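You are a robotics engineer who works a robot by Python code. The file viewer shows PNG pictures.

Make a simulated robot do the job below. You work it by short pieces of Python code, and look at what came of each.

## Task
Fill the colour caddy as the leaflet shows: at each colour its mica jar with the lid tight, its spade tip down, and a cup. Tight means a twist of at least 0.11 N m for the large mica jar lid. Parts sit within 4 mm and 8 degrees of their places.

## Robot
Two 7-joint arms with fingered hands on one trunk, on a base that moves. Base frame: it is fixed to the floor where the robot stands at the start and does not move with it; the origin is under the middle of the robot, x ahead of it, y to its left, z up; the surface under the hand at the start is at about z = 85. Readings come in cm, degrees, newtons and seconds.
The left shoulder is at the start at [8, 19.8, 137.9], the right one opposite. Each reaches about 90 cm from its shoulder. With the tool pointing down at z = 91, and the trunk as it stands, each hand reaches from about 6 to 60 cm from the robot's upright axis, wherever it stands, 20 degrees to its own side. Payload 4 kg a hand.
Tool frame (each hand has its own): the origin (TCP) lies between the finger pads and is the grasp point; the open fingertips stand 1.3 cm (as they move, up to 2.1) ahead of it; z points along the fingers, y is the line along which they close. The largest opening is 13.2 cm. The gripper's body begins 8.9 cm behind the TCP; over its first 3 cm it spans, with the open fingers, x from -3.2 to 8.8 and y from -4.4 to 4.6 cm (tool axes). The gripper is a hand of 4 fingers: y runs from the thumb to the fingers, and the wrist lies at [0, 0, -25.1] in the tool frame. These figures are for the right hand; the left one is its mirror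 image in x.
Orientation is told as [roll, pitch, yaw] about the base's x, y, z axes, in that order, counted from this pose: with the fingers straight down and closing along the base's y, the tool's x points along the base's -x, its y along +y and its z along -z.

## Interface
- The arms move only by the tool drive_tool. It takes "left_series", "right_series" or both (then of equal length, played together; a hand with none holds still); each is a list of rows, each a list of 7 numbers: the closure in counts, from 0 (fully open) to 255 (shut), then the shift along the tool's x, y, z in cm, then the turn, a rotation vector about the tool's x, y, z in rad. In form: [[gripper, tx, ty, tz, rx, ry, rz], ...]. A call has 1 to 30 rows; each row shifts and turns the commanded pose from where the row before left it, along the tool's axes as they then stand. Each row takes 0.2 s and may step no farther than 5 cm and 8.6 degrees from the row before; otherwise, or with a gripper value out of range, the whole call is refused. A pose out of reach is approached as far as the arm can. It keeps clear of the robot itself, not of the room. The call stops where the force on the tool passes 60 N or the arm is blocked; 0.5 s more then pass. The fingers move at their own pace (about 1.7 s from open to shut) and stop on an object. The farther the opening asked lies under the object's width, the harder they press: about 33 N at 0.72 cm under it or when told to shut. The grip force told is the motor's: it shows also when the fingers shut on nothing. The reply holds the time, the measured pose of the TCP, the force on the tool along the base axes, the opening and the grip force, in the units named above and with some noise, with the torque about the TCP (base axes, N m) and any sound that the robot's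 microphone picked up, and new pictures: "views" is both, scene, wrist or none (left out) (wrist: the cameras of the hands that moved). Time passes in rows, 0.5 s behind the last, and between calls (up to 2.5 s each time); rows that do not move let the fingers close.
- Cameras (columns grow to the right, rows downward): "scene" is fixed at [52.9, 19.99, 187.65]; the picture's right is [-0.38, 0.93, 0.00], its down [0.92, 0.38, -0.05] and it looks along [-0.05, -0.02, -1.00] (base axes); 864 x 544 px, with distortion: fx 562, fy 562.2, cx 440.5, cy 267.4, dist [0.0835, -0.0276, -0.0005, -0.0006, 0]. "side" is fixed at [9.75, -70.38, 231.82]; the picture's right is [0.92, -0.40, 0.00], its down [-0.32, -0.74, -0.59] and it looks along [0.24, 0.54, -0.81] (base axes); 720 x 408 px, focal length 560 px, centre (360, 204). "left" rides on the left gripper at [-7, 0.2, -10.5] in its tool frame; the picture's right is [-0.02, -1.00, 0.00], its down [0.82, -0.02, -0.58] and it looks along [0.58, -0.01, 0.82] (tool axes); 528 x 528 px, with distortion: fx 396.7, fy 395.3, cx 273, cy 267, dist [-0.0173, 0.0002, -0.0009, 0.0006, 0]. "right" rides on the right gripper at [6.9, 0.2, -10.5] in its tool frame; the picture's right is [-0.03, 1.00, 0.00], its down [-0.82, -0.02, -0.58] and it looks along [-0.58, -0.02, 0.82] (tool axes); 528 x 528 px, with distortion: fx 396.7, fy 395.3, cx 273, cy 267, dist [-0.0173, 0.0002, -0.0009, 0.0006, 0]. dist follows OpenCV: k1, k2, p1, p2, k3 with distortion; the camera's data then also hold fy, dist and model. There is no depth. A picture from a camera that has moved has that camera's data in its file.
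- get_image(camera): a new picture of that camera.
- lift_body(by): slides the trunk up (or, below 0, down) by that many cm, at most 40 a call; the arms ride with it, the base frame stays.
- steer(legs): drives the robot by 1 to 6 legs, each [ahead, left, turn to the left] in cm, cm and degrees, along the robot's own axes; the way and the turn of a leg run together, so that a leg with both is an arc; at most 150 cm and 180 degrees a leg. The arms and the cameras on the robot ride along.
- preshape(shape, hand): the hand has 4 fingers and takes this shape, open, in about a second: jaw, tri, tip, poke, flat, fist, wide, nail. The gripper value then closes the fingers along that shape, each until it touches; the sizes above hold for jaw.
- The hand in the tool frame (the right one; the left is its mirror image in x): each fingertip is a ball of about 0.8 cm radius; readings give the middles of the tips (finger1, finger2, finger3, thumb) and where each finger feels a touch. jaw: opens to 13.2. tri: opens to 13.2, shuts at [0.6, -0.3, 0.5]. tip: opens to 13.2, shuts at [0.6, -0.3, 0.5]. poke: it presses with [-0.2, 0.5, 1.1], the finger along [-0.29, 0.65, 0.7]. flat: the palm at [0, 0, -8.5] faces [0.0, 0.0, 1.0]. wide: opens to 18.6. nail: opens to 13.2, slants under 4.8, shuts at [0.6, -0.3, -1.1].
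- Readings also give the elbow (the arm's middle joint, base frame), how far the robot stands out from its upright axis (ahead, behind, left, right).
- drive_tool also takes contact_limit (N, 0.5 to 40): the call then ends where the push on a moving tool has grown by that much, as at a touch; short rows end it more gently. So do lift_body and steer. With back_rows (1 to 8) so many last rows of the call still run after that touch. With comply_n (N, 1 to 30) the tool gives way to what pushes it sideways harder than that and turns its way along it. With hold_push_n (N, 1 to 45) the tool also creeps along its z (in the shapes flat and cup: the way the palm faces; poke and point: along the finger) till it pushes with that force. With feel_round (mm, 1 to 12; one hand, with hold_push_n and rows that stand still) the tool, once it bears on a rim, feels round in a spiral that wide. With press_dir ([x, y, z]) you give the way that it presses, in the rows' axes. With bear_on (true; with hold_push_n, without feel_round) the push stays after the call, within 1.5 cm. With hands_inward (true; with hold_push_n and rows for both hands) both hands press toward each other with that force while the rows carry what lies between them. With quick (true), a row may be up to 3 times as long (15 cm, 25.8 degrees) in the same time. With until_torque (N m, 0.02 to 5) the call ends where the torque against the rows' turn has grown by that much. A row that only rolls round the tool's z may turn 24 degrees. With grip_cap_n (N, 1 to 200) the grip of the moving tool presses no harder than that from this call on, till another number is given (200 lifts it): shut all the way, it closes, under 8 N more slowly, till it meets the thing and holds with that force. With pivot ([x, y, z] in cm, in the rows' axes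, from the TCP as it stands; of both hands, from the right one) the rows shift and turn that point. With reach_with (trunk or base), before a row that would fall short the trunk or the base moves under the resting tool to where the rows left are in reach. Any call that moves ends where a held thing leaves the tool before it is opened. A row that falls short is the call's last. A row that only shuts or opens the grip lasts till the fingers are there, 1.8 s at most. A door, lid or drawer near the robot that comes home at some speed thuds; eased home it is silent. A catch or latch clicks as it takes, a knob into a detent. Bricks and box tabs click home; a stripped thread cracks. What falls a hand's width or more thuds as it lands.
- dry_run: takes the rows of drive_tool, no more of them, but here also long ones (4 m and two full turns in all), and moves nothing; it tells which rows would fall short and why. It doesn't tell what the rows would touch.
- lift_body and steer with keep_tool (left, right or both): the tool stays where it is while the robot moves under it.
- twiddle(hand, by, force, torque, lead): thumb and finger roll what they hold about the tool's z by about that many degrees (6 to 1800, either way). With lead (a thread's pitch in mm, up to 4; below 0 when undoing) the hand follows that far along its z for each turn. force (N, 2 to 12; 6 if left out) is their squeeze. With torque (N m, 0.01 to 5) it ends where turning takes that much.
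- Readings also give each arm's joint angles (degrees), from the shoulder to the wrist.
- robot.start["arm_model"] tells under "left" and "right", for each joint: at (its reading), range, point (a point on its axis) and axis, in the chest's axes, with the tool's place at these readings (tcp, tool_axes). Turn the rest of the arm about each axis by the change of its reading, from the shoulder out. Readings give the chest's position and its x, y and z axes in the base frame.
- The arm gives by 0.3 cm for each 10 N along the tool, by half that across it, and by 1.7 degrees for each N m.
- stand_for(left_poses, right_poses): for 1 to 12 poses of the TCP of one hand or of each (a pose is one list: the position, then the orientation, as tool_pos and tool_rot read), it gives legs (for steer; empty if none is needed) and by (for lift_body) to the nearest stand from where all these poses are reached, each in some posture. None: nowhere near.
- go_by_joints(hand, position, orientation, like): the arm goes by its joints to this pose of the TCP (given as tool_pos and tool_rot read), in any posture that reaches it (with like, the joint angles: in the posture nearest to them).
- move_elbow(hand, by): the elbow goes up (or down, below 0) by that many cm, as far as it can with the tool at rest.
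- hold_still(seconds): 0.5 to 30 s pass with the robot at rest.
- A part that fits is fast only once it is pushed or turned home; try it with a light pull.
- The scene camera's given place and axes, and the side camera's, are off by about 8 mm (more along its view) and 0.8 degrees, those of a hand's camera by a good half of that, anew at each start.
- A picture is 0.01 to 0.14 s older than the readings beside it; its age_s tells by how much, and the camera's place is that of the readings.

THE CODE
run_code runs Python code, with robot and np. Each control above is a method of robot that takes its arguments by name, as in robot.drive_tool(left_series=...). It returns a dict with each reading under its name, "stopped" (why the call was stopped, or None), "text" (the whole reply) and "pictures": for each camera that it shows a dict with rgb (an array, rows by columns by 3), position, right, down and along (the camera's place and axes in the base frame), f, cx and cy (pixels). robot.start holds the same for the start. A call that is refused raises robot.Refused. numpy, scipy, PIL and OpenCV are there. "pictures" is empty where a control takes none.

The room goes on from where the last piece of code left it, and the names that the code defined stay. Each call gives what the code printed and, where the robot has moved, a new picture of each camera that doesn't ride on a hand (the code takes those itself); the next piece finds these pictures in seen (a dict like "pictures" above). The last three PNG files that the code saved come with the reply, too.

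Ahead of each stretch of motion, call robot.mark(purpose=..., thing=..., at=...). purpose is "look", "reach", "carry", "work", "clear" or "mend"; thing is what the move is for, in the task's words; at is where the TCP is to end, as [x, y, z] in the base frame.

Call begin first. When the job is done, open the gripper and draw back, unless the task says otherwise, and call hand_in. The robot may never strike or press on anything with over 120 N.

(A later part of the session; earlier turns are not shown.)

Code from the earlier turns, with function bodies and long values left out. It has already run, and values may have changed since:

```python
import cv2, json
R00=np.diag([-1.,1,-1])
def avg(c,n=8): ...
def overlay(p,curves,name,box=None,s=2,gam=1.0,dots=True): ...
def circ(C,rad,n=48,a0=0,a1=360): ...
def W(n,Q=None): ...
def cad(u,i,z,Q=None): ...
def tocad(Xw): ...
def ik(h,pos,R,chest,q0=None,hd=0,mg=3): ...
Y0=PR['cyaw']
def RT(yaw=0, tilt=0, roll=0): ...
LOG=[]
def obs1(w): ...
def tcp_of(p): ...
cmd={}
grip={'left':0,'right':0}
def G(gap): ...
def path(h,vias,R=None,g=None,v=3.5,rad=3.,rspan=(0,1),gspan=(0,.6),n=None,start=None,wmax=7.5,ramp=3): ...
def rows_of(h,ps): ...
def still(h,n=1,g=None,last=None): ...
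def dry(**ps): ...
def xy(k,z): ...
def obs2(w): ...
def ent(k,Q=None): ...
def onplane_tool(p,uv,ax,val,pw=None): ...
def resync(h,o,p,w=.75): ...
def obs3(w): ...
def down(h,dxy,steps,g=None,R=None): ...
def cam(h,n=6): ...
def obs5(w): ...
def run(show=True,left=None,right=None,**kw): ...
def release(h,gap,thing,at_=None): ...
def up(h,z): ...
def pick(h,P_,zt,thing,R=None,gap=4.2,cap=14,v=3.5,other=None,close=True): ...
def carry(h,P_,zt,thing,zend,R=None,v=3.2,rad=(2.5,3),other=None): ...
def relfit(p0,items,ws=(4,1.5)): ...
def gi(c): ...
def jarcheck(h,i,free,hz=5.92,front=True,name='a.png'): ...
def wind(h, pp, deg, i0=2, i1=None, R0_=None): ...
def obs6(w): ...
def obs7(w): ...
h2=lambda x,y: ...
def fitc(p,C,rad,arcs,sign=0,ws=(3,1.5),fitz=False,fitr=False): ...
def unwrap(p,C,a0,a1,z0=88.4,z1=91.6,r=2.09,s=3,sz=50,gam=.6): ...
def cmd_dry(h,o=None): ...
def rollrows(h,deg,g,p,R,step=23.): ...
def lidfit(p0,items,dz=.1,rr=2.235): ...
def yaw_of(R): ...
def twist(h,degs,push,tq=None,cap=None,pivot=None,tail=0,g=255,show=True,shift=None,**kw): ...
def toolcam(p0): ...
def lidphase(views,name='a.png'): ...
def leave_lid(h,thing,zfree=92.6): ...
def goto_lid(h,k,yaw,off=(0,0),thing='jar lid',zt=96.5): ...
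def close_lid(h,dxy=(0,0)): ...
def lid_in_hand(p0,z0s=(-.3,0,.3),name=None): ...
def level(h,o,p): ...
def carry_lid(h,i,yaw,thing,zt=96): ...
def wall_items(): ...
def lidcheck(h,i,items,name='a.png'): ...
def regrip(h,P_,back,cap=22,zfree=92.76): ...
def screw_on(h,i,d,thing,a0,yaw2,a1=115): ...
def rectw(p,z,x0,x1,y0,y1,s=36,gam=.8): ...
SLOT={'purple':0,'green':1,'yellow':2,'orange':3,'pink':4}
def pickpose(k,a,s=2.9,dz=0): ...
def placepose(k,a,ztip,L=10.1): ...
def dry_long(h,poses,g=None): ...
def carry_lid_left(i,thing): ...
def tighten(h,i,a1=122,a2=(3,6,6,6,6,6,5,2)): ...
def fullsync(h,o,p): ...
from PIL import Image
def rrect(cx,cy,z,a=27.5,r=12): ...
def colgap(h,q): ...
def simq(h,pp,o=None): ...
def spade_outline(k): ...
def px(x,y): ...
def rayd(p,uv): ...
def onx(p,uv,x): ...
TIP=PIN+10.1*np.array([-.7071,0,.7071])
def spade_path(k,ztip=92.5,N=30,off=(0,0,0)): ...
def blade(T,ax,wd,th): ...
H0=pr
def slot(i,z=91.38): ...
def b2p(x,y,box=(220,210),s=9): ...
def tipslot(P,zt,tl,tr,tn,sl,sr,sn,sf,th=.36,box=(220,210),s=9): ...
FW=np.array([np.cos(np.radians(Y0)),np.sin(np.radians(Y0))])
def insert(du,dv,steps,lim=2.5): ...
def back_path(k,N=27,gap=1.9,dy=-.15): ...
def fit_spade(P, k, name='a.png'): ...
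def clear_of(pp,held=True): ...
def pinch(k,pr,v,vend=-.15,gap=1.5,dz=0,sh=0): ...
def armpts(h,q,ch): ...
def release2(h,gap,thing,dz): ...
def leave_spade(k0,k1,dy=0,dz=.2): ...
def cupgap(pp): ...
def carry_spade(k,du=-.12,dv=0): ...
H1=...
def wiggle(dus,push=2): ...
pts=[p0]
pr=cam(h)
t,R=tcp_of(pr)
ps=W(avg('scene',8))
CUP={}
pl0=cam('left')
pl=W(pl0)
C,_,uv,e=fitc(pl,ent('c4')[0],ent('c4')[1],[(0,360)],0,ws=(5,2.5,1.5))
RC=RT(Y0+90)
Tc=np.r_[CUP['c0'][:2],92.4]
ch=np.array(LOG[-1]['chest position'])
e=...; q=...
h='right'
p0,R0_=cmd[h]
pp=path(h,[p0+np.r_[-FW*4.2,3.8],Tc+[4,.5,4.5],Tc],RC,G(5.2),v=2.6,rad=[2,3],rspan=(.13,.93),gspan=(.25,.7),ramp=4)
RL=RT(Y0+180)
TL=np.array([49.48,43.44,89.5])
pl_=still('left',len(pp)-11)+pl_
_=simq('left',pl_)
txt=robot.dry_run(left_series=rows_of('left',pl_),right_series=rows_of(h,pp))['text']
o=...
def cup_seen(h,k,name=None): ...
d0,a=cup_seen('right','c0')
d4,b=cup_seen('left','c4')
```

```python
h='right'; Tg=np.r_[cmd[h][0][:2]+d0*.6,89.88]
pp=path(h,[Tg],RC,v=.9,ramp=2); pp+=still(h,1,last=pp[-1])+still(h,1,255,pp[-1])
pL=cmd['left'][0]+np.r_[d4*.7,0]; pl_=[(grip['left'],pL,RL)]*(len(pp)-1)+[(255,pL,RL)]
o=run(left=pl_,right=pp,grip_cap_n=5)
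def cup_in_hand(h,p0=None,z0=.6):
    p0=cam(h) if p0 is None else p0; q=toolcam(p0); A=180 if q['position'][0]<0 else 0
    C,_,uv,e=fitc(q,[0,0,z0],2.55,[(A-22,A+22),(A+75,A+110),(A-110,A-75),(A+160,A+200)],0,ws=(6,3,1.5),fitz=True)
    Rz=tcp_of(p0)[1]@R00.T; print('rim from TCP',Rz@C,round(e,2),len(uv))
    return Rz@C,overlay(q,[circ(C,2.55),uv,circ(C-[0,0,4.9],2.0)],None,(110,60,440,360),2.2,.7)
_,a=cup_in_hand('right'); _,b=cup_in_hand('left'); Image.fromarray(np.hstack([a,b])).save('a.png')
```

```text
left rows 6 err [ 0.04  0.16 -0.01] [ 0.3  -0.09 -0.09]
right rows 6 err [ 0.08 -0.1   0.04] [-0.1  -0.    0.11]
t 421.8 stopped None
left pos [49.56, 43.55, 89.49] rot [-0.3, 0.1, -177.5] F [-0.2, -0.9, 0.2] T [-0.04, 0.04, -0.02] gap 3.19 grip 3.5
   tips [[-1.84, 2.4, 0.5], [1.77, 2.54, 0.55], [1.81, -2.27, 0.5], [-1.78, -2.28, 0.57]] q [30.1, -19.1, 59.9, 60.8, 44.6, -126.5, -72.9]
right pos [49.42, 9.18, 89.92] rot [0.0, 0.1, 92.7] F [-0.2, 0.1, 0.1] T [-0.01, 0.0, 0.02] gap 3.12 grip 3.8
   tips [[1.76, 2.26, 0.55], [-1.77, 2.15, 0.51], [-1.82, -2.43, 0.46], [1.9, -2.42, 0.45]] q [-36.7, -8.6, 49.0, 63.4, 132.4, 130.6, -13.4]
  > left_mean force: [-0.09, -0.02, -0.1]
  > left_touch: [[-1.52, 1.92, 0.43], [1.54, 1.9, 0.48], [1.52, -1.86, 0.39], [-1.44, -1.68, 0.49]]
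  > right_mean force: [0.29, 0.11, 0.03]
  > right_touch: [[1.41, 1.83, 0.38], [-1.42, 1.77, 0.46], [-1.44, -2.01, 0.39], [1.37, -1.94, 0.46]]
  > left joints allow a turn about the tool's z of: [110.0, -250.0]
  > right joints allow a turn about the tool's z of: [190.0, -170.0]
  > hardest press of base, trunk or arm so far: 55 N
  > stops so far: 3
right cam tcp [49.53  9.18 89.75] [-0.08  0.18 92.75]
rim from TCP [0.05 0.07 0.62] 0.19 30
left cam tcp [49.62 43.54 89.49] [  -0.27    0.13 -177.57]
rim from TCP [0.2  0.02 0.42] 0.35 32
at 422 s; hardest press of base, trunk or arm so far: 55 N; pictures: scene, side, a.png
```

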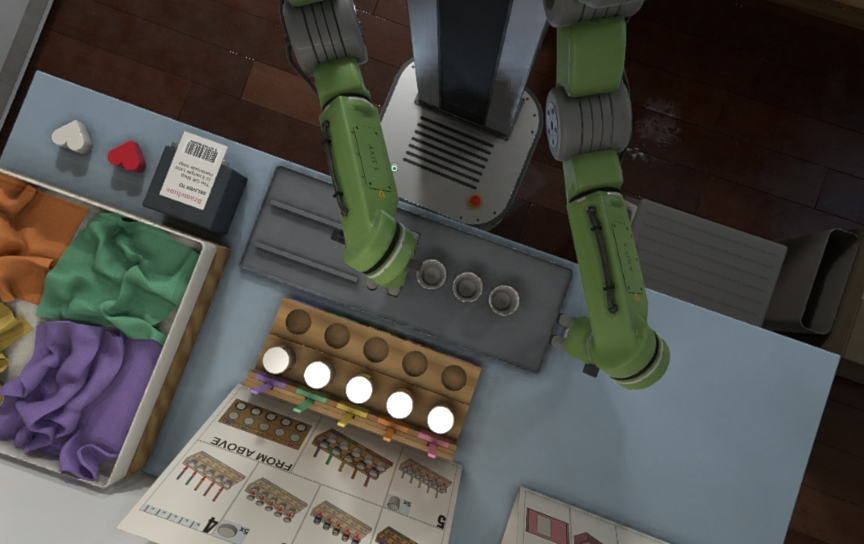

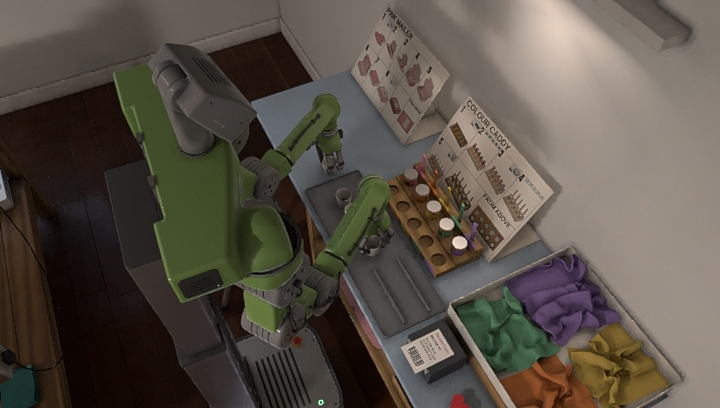

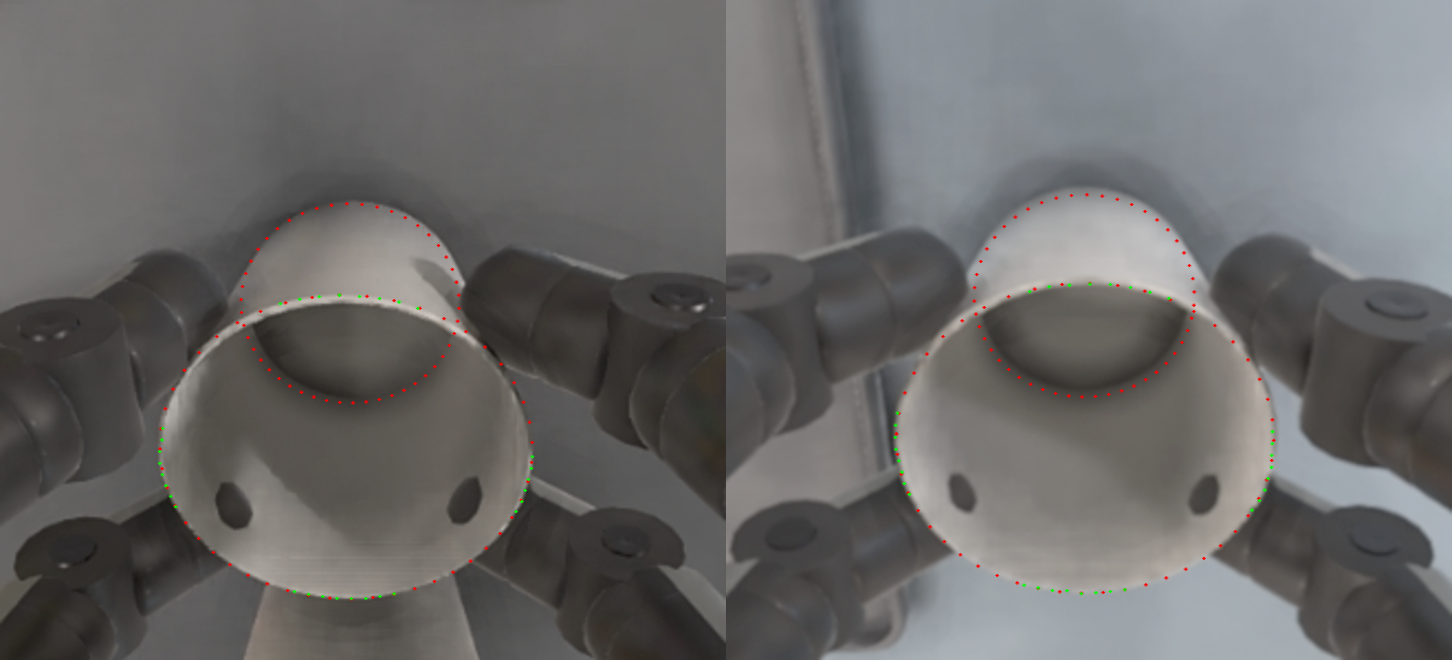

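```python
def cup_path(h,i,R,n=None):
    p0=cmd[h][0]; F=cad(-6.6,i,92.8)
    return path(h,[up(h,94.4),F+[0,0,1.6],F],R,v=2.6,rad=[2.5,1.4],rspan=(.08,.82),ramp=3,n=n,wmax=8.3)
pr_=cup_path('right',0,RT(Y0)); pl_=cup_path('left',4,RL,n=len(pr_)); _=simq('right',pr_); _=simq('left',pl_)
print(len(pr_),np.round([p for g,p,R in pr_],1),[round(yaw_of(R)) for g,p,R in pr_])
txt=robot.dry_run(left_series=rows_of('left',pl_),right_series=rows_of('right',pr_))['text']; print(txt)
def cup_over(h,i,z0=.6):
    p0=cam(h); P=W(p0); t,R=tcp_of(p0); A=np.degrees(np.arctan2(*(P['position']-t)[[1,0]]))
    Cf,rf=ent(f'f{i}')
    Ch,_,uvh,eh=fitc(P,Cf,rf,[(A-55,A+55)],0,ws=(4,2,1.5))
    Cb,_,uvb,eb=fitc(P,t+[0,0,z0-4.9],2.0,[(A-55,A+55)],0,ws=(4,2,1.5))
    print('hole',Ch-Cf,round(eh,2),len(uvh),'cup bottom from TCP',Cb-t,round(eb,2),len(uvb),'move',(Ch-Cb)[:2])
    return (Ch-Cb)[:2],overlay(P,[circ(Cf,rf),circ(Cb,2.0),uvh,uvb],None,(180,90,360,260),4,.7)
if 'every row' in txt:
    robot.mark(purpose='carry',thing='cups',at=list(cad(-6.6,0,90.4)))
    o=run(left=pl_,right=pr_)
    dr,a=cup_over('right',0); dl,b=cup_over('left',4); Image.fromarray(np.hstack([a,b])).save('a.png')
```

```text
right end q [-15.  20.  28.  56. 133. 131.  55.] max err 0.0 min column gap 10.0 q range [-37.  -9.  28.  56. 125. 131. -16.] [-15.  20.  54.  63. 133. 141.  55.]
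left end q [   3.    5.   55.   40.   43. -124.  -47.] max err 0.01 min column gap 6.0 q range [   3.  -21.   55.   40.   43. -136.  -72.] [  30.    5.   69.   60.   51. -124.  -46.]
17 [[49.3  9.3 90.4]
 [49.3  9.3 91.5]
 [49.5  9.1 93.1]
 [50.4  8.5 94.2]
 [51.7  7.5 94.4]
 [53.1  6.5 94.4]
 [54.4  5.5 94.4]
 [55.7  4.6 94.4]
 [57.   3.6 94.4]
 [58.3  2.6 94.4]
 [59.7  1.6 94.4]
 [61.   0.7 94.4]
 [62.3 -0.3 94.4]
 [63.6 -1.3 94.4]
 [64.9 -2.2 94.2]
 [65.4 -2.6 93.3]
 [65.4 -2.6 92.8]] [93, 93, 86, 78, 70, 62, 54, 46, 37, 29, 21, 13, 5, 3, 3, 3, 3]
every row is in reach
left fingertips at the last pose, as now bent (base frame): [[62.3, 23.8, 92.2], [65.9, 23.9, 92.2], [65.7, 28.6, 92.3], [62.1, 28.5, 92.3]]
right fingertips at the last pose, as now bent (base frame): [[63.5, -0.4, 92.3], [67.1, -0.3, 92.3], [67.3, -4.9, 92.3], [63.6, -5.1, 92.3]]
left rows 17 err [ 0.03 -0.06 -0.08] [ 0.4  -0.08 -0.09]
right rows 17 err [-0.   -0.04 -0.01] [-0.19 -0.31 -0.09]
t 426.4 stopped None
left pos [64.12, 26.14, 92.72] rot [-0.4, 0.1, -177.5] F [0.4, -0.3, -0.1] T [0.01, 0.0, -0.01] gap 3.2 grip 3.4
   tips [[-1.84, 2.4, 0.5], [1.79, 2.45, 0.56], [1.81, -2.27, 0.5], [-1.78, -2.28, 0.57]] q [2.7, 3.2, 57.2, 39.3, 42.7, -123.6, -47.3]
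right pos [65.4, -2.63, 92.79] rot [-0.2, -0.3, 2.5] F [0.3, -0.1, 0.1] T [-0.01, 0.02, 0.02] gap 3.13 grip 3.7
   tips [[1.83, 2.23, 0.53], [-1.77, 2.15, 0.51], [-1.77, -2.28, 0.57], [1.78, -2.46, 0.58]] q [-14.8, 19.6, 27.7, 57.4, 131.7, 131.8, 54.3]
  > left_touch: [[-1.45, 1.87, 0.39], [1.52, 1.94, 0.31], [1.49, -1.78, 0.39], [-1.5, -1.69, 0.48]]
  > right_touch: [[1.36, 1.85, 0.38], [-1.4, 1.8, 0.5], [-1.35, -1.94, 0.3], [1.4, -1.99, 0.41]]
  > left joints allow a turn about the tool's z of: [130.0, -230.0]
  > right joints allow a turn about the tool's z of: [120.0, -240.0]
  > hardest press of base, trunk or arm so far: 55 N
  > stops so far: 3
right cam tcp [65.36 -2.66 92.64] [-0.06 -0.1   2.44]
hole [ 0.09 -0.08  0.  ] 0.16 22 cup bottom from TCP [ 0.06 -0.02 -4.3 ] 0.08 22 move [0.06 0.01]
left cam tcp [64.12 26.31 92.86] [  -0.31    0.07 -177.54]
hole [0.08 0.1  0.  ] 0.18 22 cup bottom from TCP [ 0.02  0.05 -4.3 ] 0.11 22 move [ 0.04 -0.06]
at 426 s; hardest press of base, trunk or arm so far: 55 N; pictures: scene, side, a.png
```

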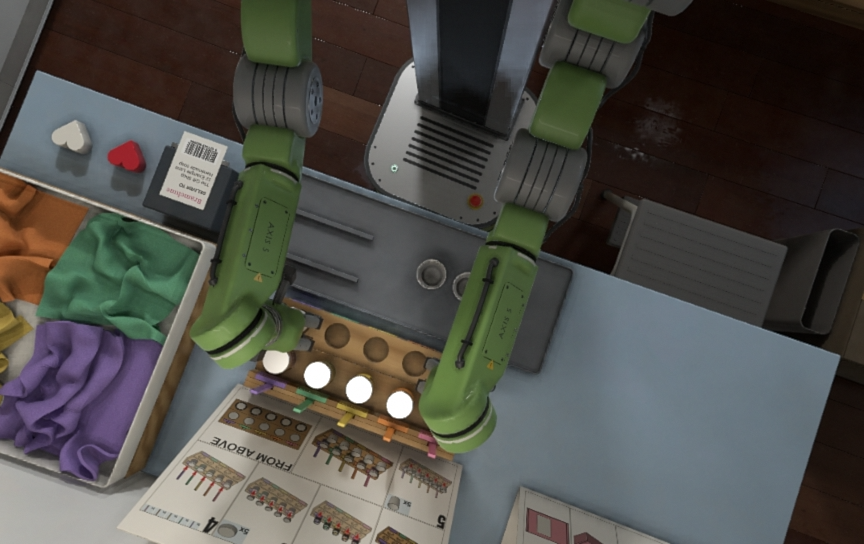

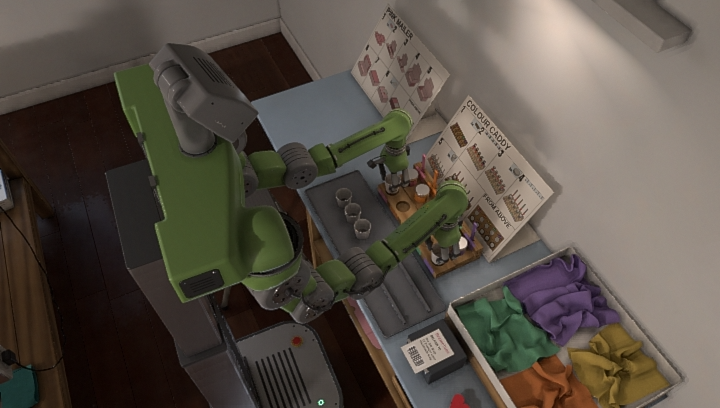

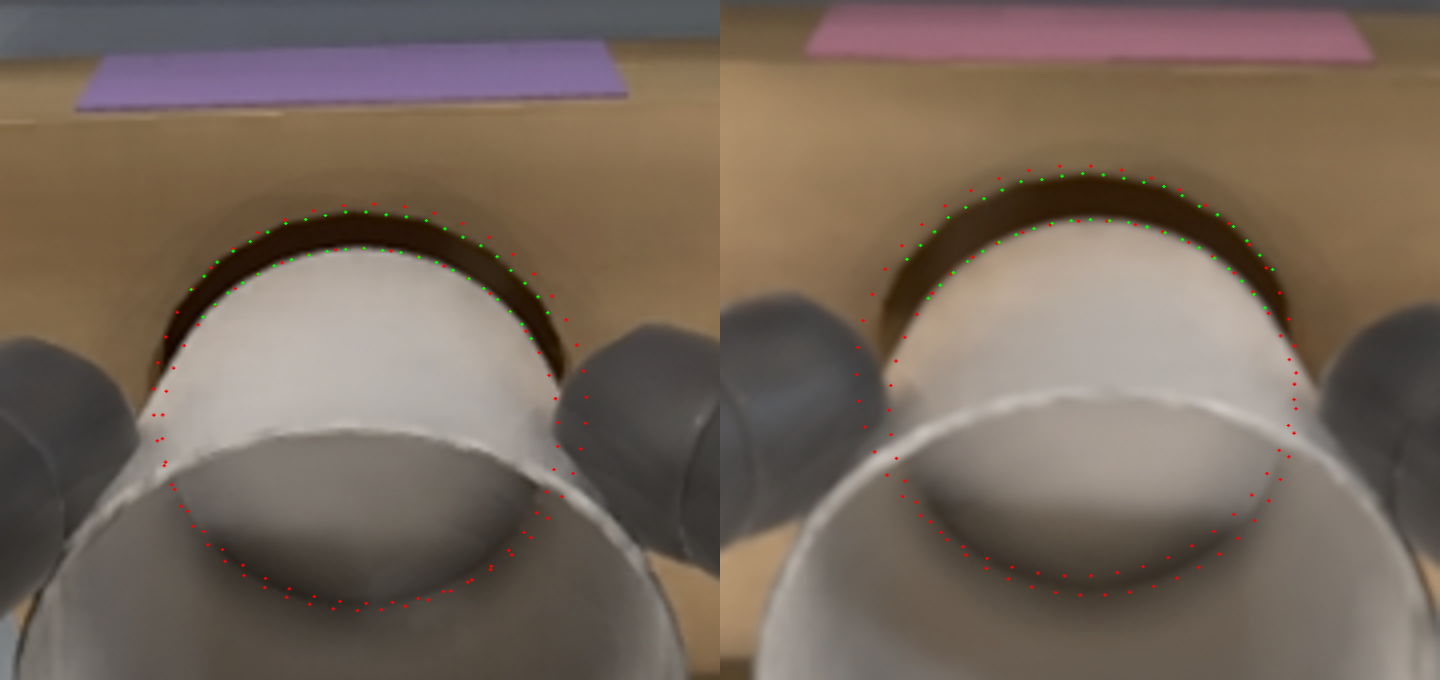

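```python
CS=[.3,.45,.5,.45,.3,.2,.12,.1,.1,.1]
o=run(left=down('left',dl*.6,CS),right=down('right',dr*.6,CS),contact_limit=2)
_,a=cup_in_hand('right'); _,b=cup_in_hand('left'); Image.fromarray(np.hstack([a,b])).save('a.png')
```

```text
left rows 10 err [ 0.03  0.11 -0.01] [ 0.28 -0.1  -0.1 ]
right rows 10 err [ 0.04  0.1  -0.01] [-0.14 -0.17 -0.15]
t 428.3 stopped stopped in row 7 (left hand): the force on the tool changed by as much as was asked; the commanded pose now lies on the row's line, as far along as the tool got
left pos [64.14, 26.21, 90.83] rot [-0.4, 0.1, -177.5] F [0.0, 0.1, 1.6] T [0.0, 0.02, -0.03] gap 3.05 grip 4.2
   tips [[-1.84, 2.4, 0.5], [1.79, 2.45, 0.56], [1.81, -2.27, 0.5], [-1.9, -2.2, 0.53]] q [2.6, 4.2, 54.0, 39.2, 40.6, -119.9, -49.4]
right pos [65.52, -2.4, 90.93] rot [-0.2, -0.2, 2.5] F [0.4, 0.0, -0.8] T [0.04, 0.01, 0.02] gap 3.13 grip 3.9
   tips [[1.83, 2.23, 0.53], [-1.77, 2.15, 0.51], [-1.77, -2.28, 0.57], [1.78, -2.46, 0.58]] q [-14.9, 20.7, 24.5, 56.9, 134.7, 127.2, 57.3]
  > left_touch: [[-1.51, 1.71, 0.43], [1.52, 1.9, 0.41], [1.43, -1.74, 0.32], [-1.6, -1.69, 0.46]]
  > right_touch: [[1.49, 1.75, 0.48], [-1.35, 1.8, 0.49], [-1.45, -1.85, 0.36], [1.37, -1.93, 0.47]]
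  > left joints allow a turn about the tool's z of: [130.0, -230.0]
  > right joints allow a turn about the tool's z of: [110.0, -240.0]
  > hardest press of base, trunk or arm so far: 55 N
  > stops so far: 3
  > stopped in row 7 (left hand): the force on the tool changed by as much as was asked; the commanded pose now lies on the row's line, as far along as the tool got
right cam tcp [65.44 -2.58 90.75] [-0.09 -0.14  2.38]
rim from TCP [ 0.22 -0.04  0.52] 0.15 30
left cam tcp [64.16 26.33 90.91] [  -0.15    0.13 -177.51]
rim from TCP [0.21 0.06 0.43] 0.41 31
at 428 s; hardest press of base, trunk or arm so far: 55 N; pictures: scene, side, a.png
```

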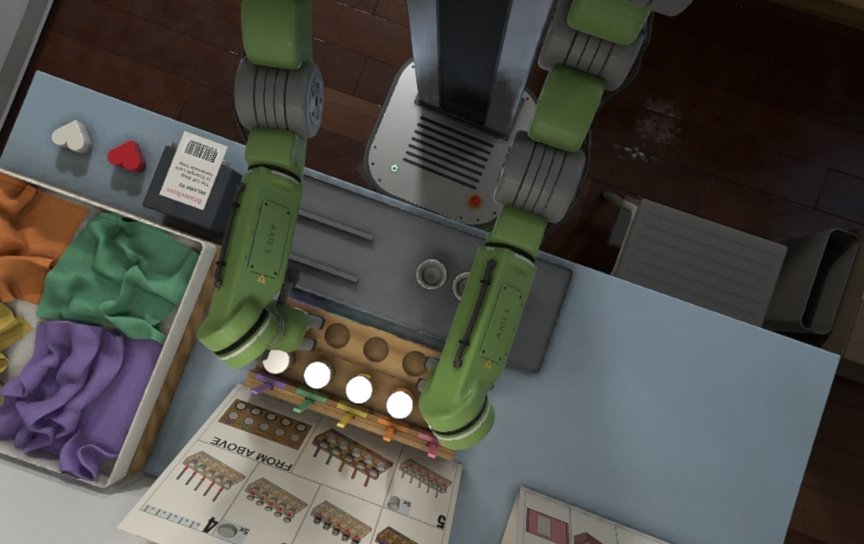

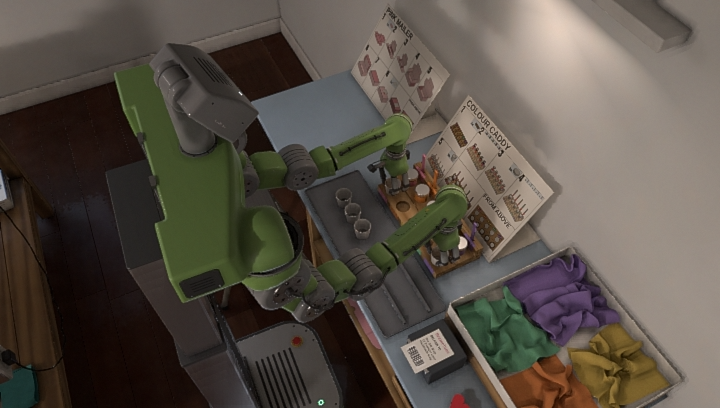

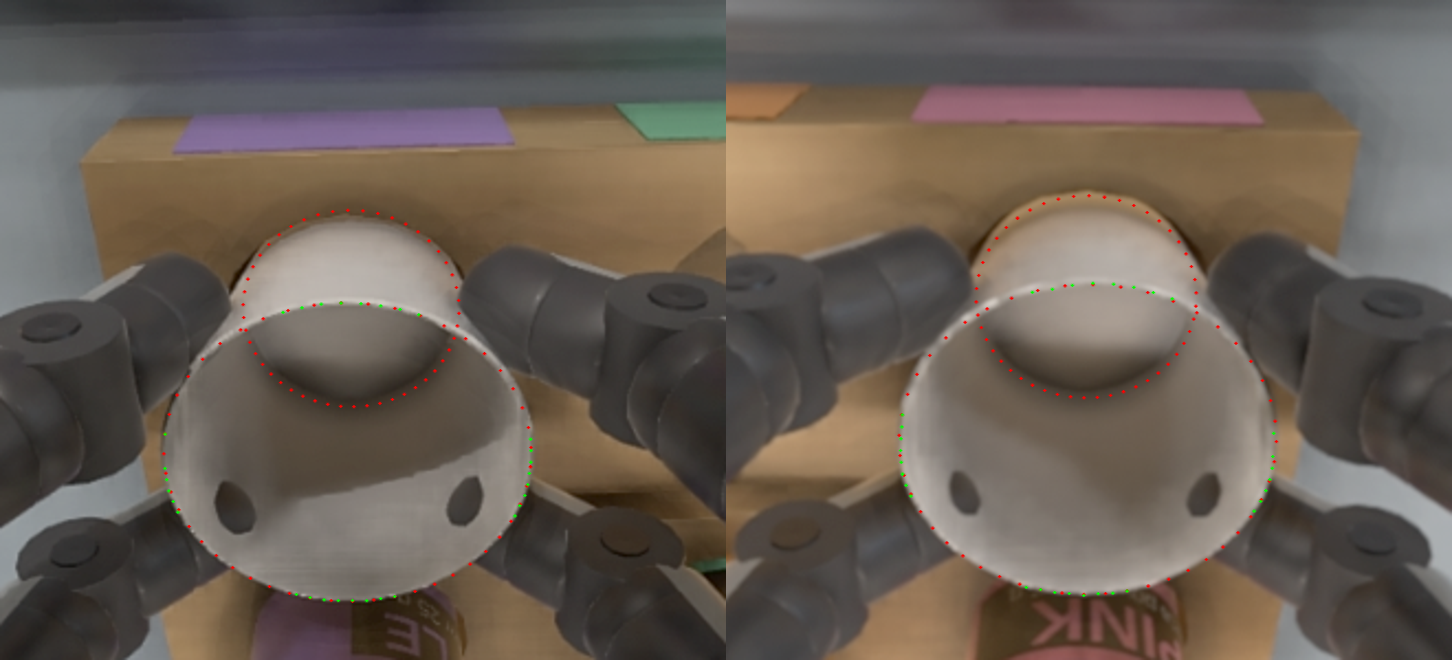

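```python
o=run(right=down('right',[0,0],[.1]*7),contact_limit=2)
pR=cam('right'); _,a=cup_in_hand('right',pR); Image.fromarray(a).save('a.png')
print(o['left_contact_force'],o['left_tool_pos'])
```

```text
right rows 7 err [-0.    0.09 -0.  ] [-0.15 -0.24 -0.15]
t 429.5 stopped stopped in row 3 (right hand): the force on the tool changed by as much as was asked; the commanded pose now lies on the row's line, as far along as the tool got
right pos [65.48, -2.41, 90.9] rot [-0.2, -0.3, 2.5] F [0.4, 0.4, 0.7] T [-0.04, 0.02, 0.0] gap 3.09 grip 4.6
   tips [[1.83, 2.23, 0.53], [-1.77, 2.15, 0.51], [-1.79, -2.43, 0.57], [1.93, -2.43, 0.56]] q [-14.9, 20.6, 24.4, 56.9, 134.7, 127.1, 57.4]
  > left_touch: [[-1.43, 1.86, 0.51], [1.49, 1.93, 0.43], [1.55, -1.71, 0.5], [-1.62, -1.74, 0.51]]
  > right_touch: [[1.44, 1.8, 0.34], [-1.46, 1.92, 0.46], [-1.45, -1.92, 0.41], [1.37, -1.98, 0.38]]
  > right joints allow a turn about the tool's z of: [110.0, -240.0]
  > hardest press of base, trunk or arm so far: 55 N
  > stops so far: 3
  > stopped in row 3 (right hand): the force on the tool changed by as much as was asked; the commanded pose now lies on the row's line, as far along as the tool got
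right cam tcp [65.39 -2.59 90.71] [-0.11 -0.16  2.38]
rim from TCP [ 0.22 -0.06  0.53] 0.4 30
[-0.5, -0.5, 0.4] [64.11, 26.21, 90.84]
at 429 s; hardest press of base, trunk or arm so far: 55 N; pictures: scene, side, a.png
```

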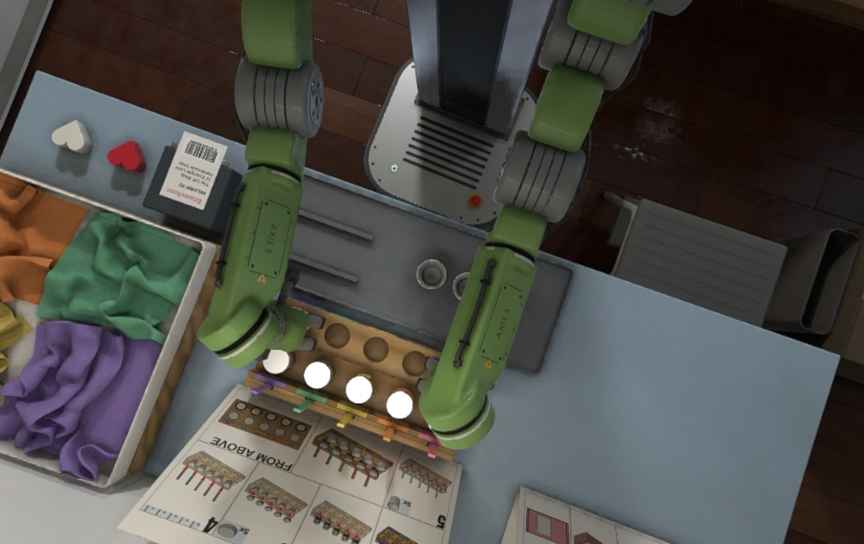

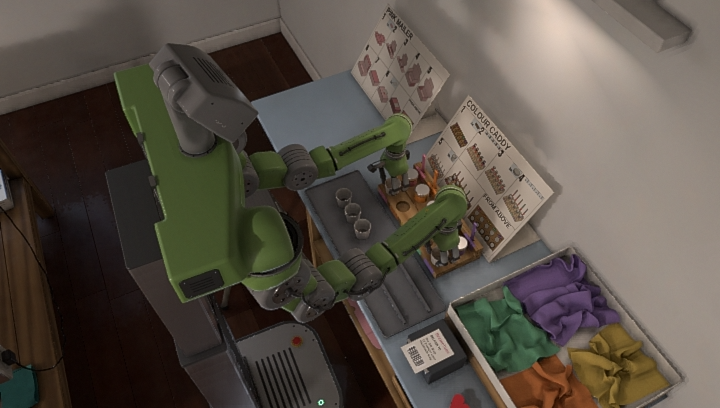

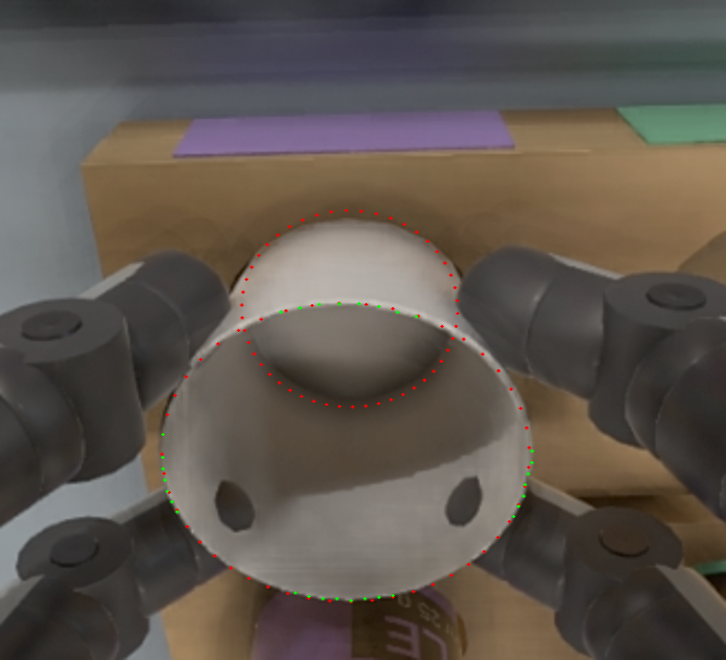

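```python
pL_=cam('left'); pR=cam('right')
ims=[]
for p0,i,box in ((pR,1,(400,100,528,230)),(pL_,3,(0,90,150,220)),(H0,1,(225,395,335,505)),(H1,2,(225,395,335,505))):
    P=W(p0); Cf,rf=ent(f'f{i}')
    if p0 in (H0,) if False else False: pass
    im=overlay(P,[circ(Cf,rf)[::3],circ(np.r_[Cf[:2],86.07],rf)[::3]],None,box,640/(box[3]-box[1]),.6)
    ims.append(cv2.resize(im,(640,640)))
Image.fromarray(np.vstack([np.hstack(ims[:2]),np.hstack(ims[2:])])).save('a.png')
```

```text
left cam tcp [64.12 26.33 90.92] [  -0.16    0.15 -177.52]
right cam tcp [65.39 -2.59 90.71] [-0.11 -0.16  2.38]
at 429 s; hardest press of base, trunk or arm so far: 55 N; pictures: a.png
```

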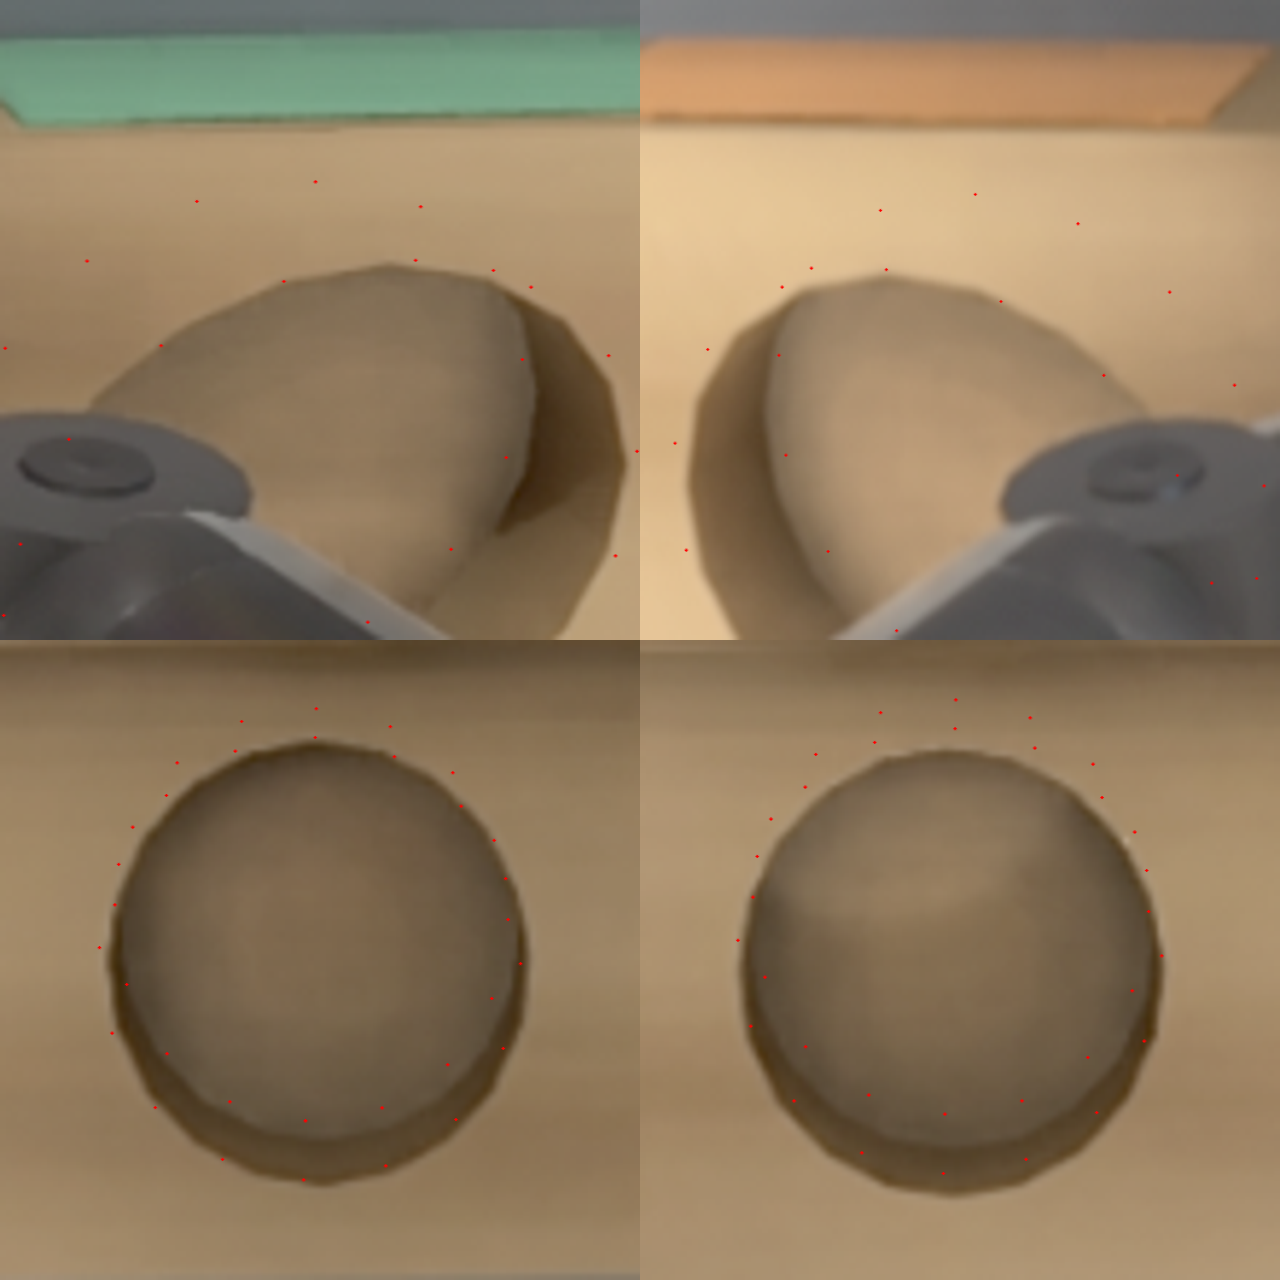

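```python
def to_cup(k,zend=89.88):
    h='right'; C=CUP[k]
    return path(h,[up(h,93.9),np.r_[C[:2],93.9],np.r_[C[:2],zend]],RC,G(5.2),v=2.8,rad=[1.5,1.8],rspan=(.12,.8),gspan=(.15,.4),ramp=3,wmax=8.3)
def finger_gap(pp,obst):
    best=99
    for g,p,R in pp:
        y=(1-g/255)*6.6+.8; X=p+np.array([[sx*1.8,sy*(y+dy),z] for sx in(-1,1) for sy in(-1,1) for dy,z in((0,.5),(.65,-.45),(1.3,-1.4))])@R.T
        for c,r in obst:
            d=X-c; best=min(best,(np.hypot(np.maximum(np.linalg.norm(d[:,:2],axis=1)-r,0),np.maximum(d[:,2],0))-.88).min())
    return round(best,2)
JARS=[(cad(0,i,92.85),2.3) for i in range(5)]
robot.mark(purpose='clear',thing='cups',at=list(up('right',93.9)))
o=run(False,left=still('left',1,G(4.7)),right=still('right',1,G(4.7))); print(o['stopped'],o['left_finger_gap'],o['right_finger_gap'],o.get('left_touch'),o.get('right_touch'))
pr_=to_cup('c1'); _=simq('right',pr_)
pl_=path('left',[up('left',95.5),[49,50,101]],RL,n=len(pr_),rad=2,ramp=3); _l=simq('left',pl_)
print(len(pr_),'jars',finger_gap(pr_,JARS),'placed',finger_gap(pr_,[(cad(-6.6,0,91.4),2.55)]),'c1',finger_gap(pr_,[(CUP['c1'],2.55)]),'c2',finger_gap(pr_,[(CUP['c2'],2.55)]),'left',finger_gap(pl_,[(cad(-6.6,4,91.4),2.55)]))
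txt=robot.dry_run(left_series=rows_of('left',pl_),right_series=rows_of('right',pr_))['text']; print(txt)
a=overlay(cam('right'),[],None,(110,60,440,360),2.2,.7); b=overlay(cam('left'),[],None,(110,60,440,360),2.2,.7); Image.fromarray(np.hstack([a,b])).save('a.png')
```

```text
None 4.63 4.74 None None
right end q [-44.   3.  40.  59. 134. 129.  -5.] max err 0.01 min column gap 11.0 q range [-44.   1.  25.  56. 127. 128. -14.] [-15.  21.  47.  60. 134. 138.  57.]
left end q [  38.  -14.   77.   49.   60. -147.  -66.] max err 0.01 min column gap 7.4 q range [   3.  -15.   55.   39.   42. -147.  -66.] [  38.    4.   77.   49.   60. -121.  -45.]
18 jars 2.32 placed 0.18 c1 0.41 c2 2.44 left 0.16
every row is in reach
left fingertips at the last pose, as now bent (base frame): [[47.4, 46.9, 100.4], [51.0, 47.1, 100.5], [50.7, 53.3, 100.5], [47.0, 53.2, 100.5]]
right fingertips at the last pose, as now bent (base frame): [[46.0, 13.9, 89.3], [45.9, 17.5, 89.3], [52.2, 17.8, 89.3], [52.2, 14.1, 89.3]]
right cam tcp [65.39 -2.5  90.77] [-0.05 -0.15  2.49]
left cam tcp [64.12 26.33 90.89] [  -0.16    0.15 -177.52]
at 431 s; hardest press of base, trunk or arm so far: 55 N; pictures: scene, side, a.png
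```

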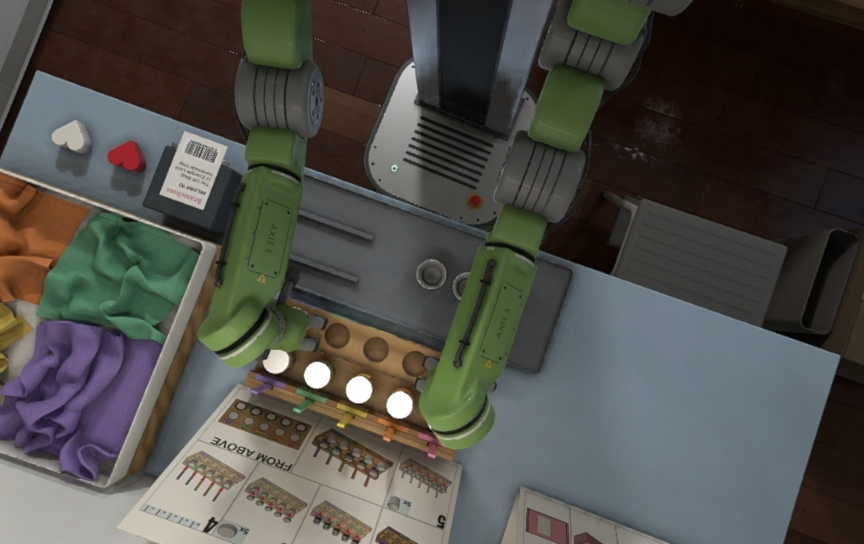

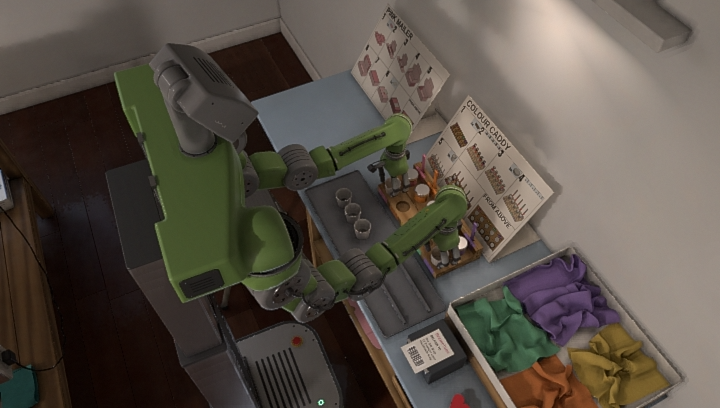

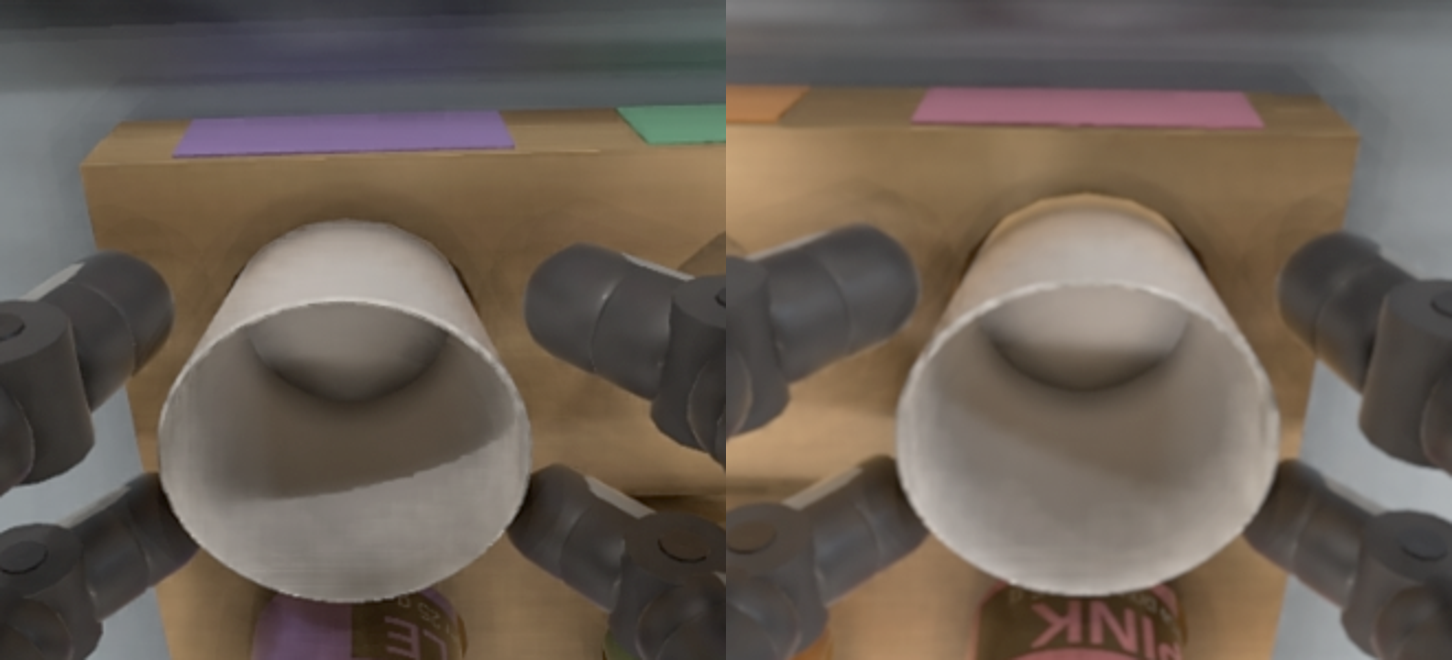

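```python
pr_=[(G(5.2),p,R) for g,p,R in pr_]; pl_=[(G(5.2),p,R) for g,p,R in pl_]
robot.mark(purpose='reach',thing='cup',at=list(pr_[-1][1]))
o=run(left=pl_,right=pr_); print(colgap('left',o['left_joint angles']))
d1,a=cup_seen('right','c1','a.png')
```

```text
left rows 18 err [ 0.06  0.12 -0.04] [ 0.3  -0.09 -0.09]
right rows 18 err [-0.04  0.04 -0.07] [-0.09 -0.3   0.01]
t 435.4 stopped None
left pos [49.06, 50.12, 100.96] rot [-0.3, 0.1, -177.5] F [-0.1, -0.4, 0.2] T [0.01, 0.0, -0.01] gap 5.06 grip 0.1
   tips [[-1.73, 3.39, 0.61], [1.79, 3.41, 0.49], [1.73, -3.37, 0.51], [-1.89, -3.4, 0.51]] q [38.2, -14.9, 79.5, 47.5, 58.2, -145.8, -67.5]
right pos [49.01, 15.84, 89.81] rot [-0.3, 0.1, 92.6] F [-0.2, 0.3, 0.0] T [-0.04, 0.02, -0.02] gap 5.2 grip 0.1
   tips [[1.79, 3.29, 0.46], [-1.79, 3.28, 0.52], [-1.77, -3.25, 0.53], [1.89, -3.37, 0.49]] q [-43.7, 3.4, 39.2, 60.4, 133.3, 129.0, -5.2]
  > left joints allow a turn about the tool's z of: [120.0, -250.0]
  > right joints allow a turn about the tool's z of: [180.0, -170.0]
  > hardest press of base, trunk or arm so far: 55 N
  > stops so far: 3
7.2
right cam tcp [49.04 15.81 89.73] [-0.34  0.21 92.49]
c1 from TCP [ 0.   -0.01  0.73] 0.18 24
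at 435 s; hardest press of base, trunk or arm so far: 55 N; pictures: scene, side, a.png
```

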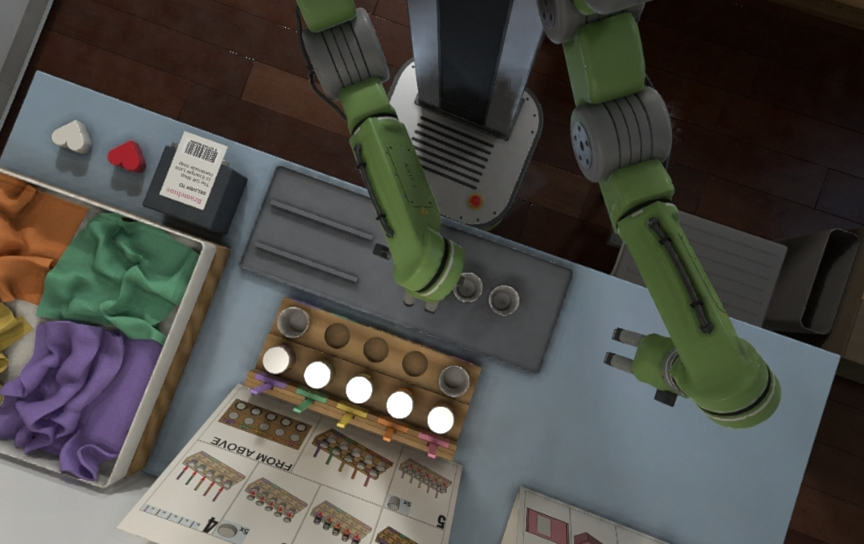

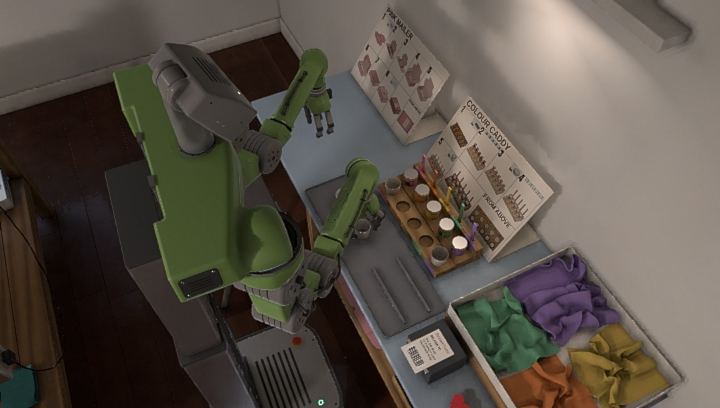

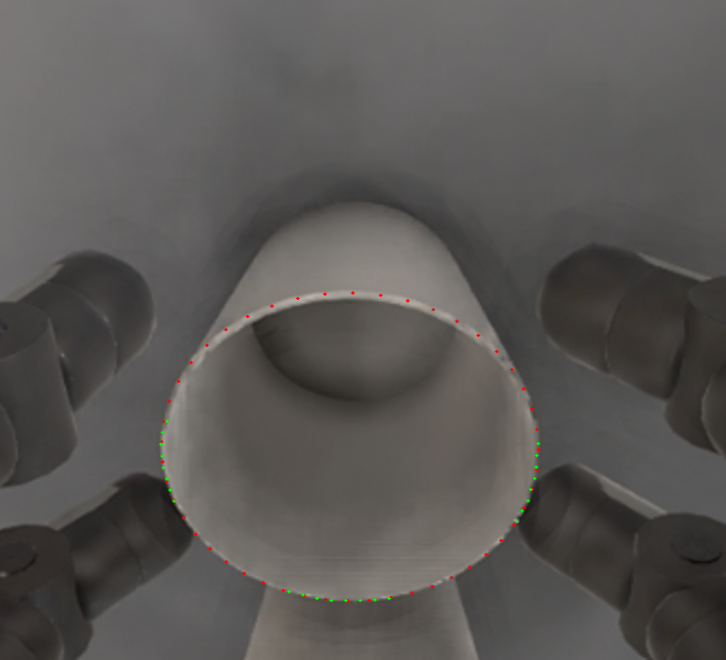

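```python
def take_cup(i,d):
    h='right'; p_=cmd[h][0]+np.r_[d*.6,.14]
    o=run(False,right=[(grip[h],p_,RC),(255,p_,RC)],grip_cap_n=5); print(o['stopped'],o['right_finger_gap'],o['right_finger_force'],o.get('right_touch'))
    C,a=cup_in_hand(h,z0=.5)
    if o['right_finger_gap']<2.6 or o['right_finger_gap']>3.6 or np.linalg.norm(C[:2])>.4: Image.fromarray(a).save('a.png'); return
    pp=cup_path(h,i,RT(Y0)); out=simq(h,pp); txt=robot.dry_run(right_series=rows_of(h,pp))['text']
    if 'every row' not in txt: print(txt); return
    robot.mark(purpose='carry',thing='cup',at=list(cad(-6.6,i,90.9)))
    o=run(right=pp)
    dr,b=cup_over(h,i,.52); Image.fromarray(np.hstack([a,b[:660]])).save('a.png'); return dr
dr=take_cup(1,d1)
```

```text
None 3.08 4.1 [[1.4, 1.84, 0.41], [-1.38, 1.8, 0.5], [-1.4, -2.01, 0.38], [1.4, -1.85, 0.51]]
right cam tcp [48.97 15.89 89.88] [-0.29  0.35 92.6 ]
rim from TCP [0.05 0.21 0.51] 0.32 28
right end q [-22.  27.  20.  54. 134. 128.  64.] max err 0.01 min column gap 11.4 q range [-43.   3.  20.  54. 126. 128.  -8.] [-22.  27.  44.  61. 134. 140.  64.]
right rows 17 err [-0.01  0.09 -0.04] [-0.1  -0.    0.11]
t 440.6 stopped None
right pos [65.06, 4.69, 92.76] rot [-0.1, 0.0, 2.7] F [0.2, 0.3, 0.9] T [-0.02, 0.02, -0.01] gap 3.0 grip 3.6
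   tips [[1.8, 2.43, 0.53], [-1.78, 2.31, 0.59], [-1.86, -2.44, 0.49], [1.85, -2.25, 0.5]] q [-22.4, 26.8, 20.6, 55.6, 133.6, 128.9, 63.5]
  > right_touch: [[1.4, 1.84, 0.49], [-1.43, 1.93, 0.59], [-1.46, -2.06, 0.41], [1.42, -1.88, 0.5]]
  > right joints allow a turn about the tool's z of: [110.0, -250.0]
  > hardest press of base, trunk or arm so far: 55 N
  > stops so far: 3
right cam tcp [65.07  4.69 92.6 ] [-0.02 -0.12  2.69]
hole [0.15 0.03 0.  ] 0.19 22 cup bottom from TCP [ 0.15 -0.   -4.38] 0.07 22 move [ 0.   -0.06]
at 441 s; hardest press of base, trunk or arm so far: 55 N; pictures: scene, side, a.png
```

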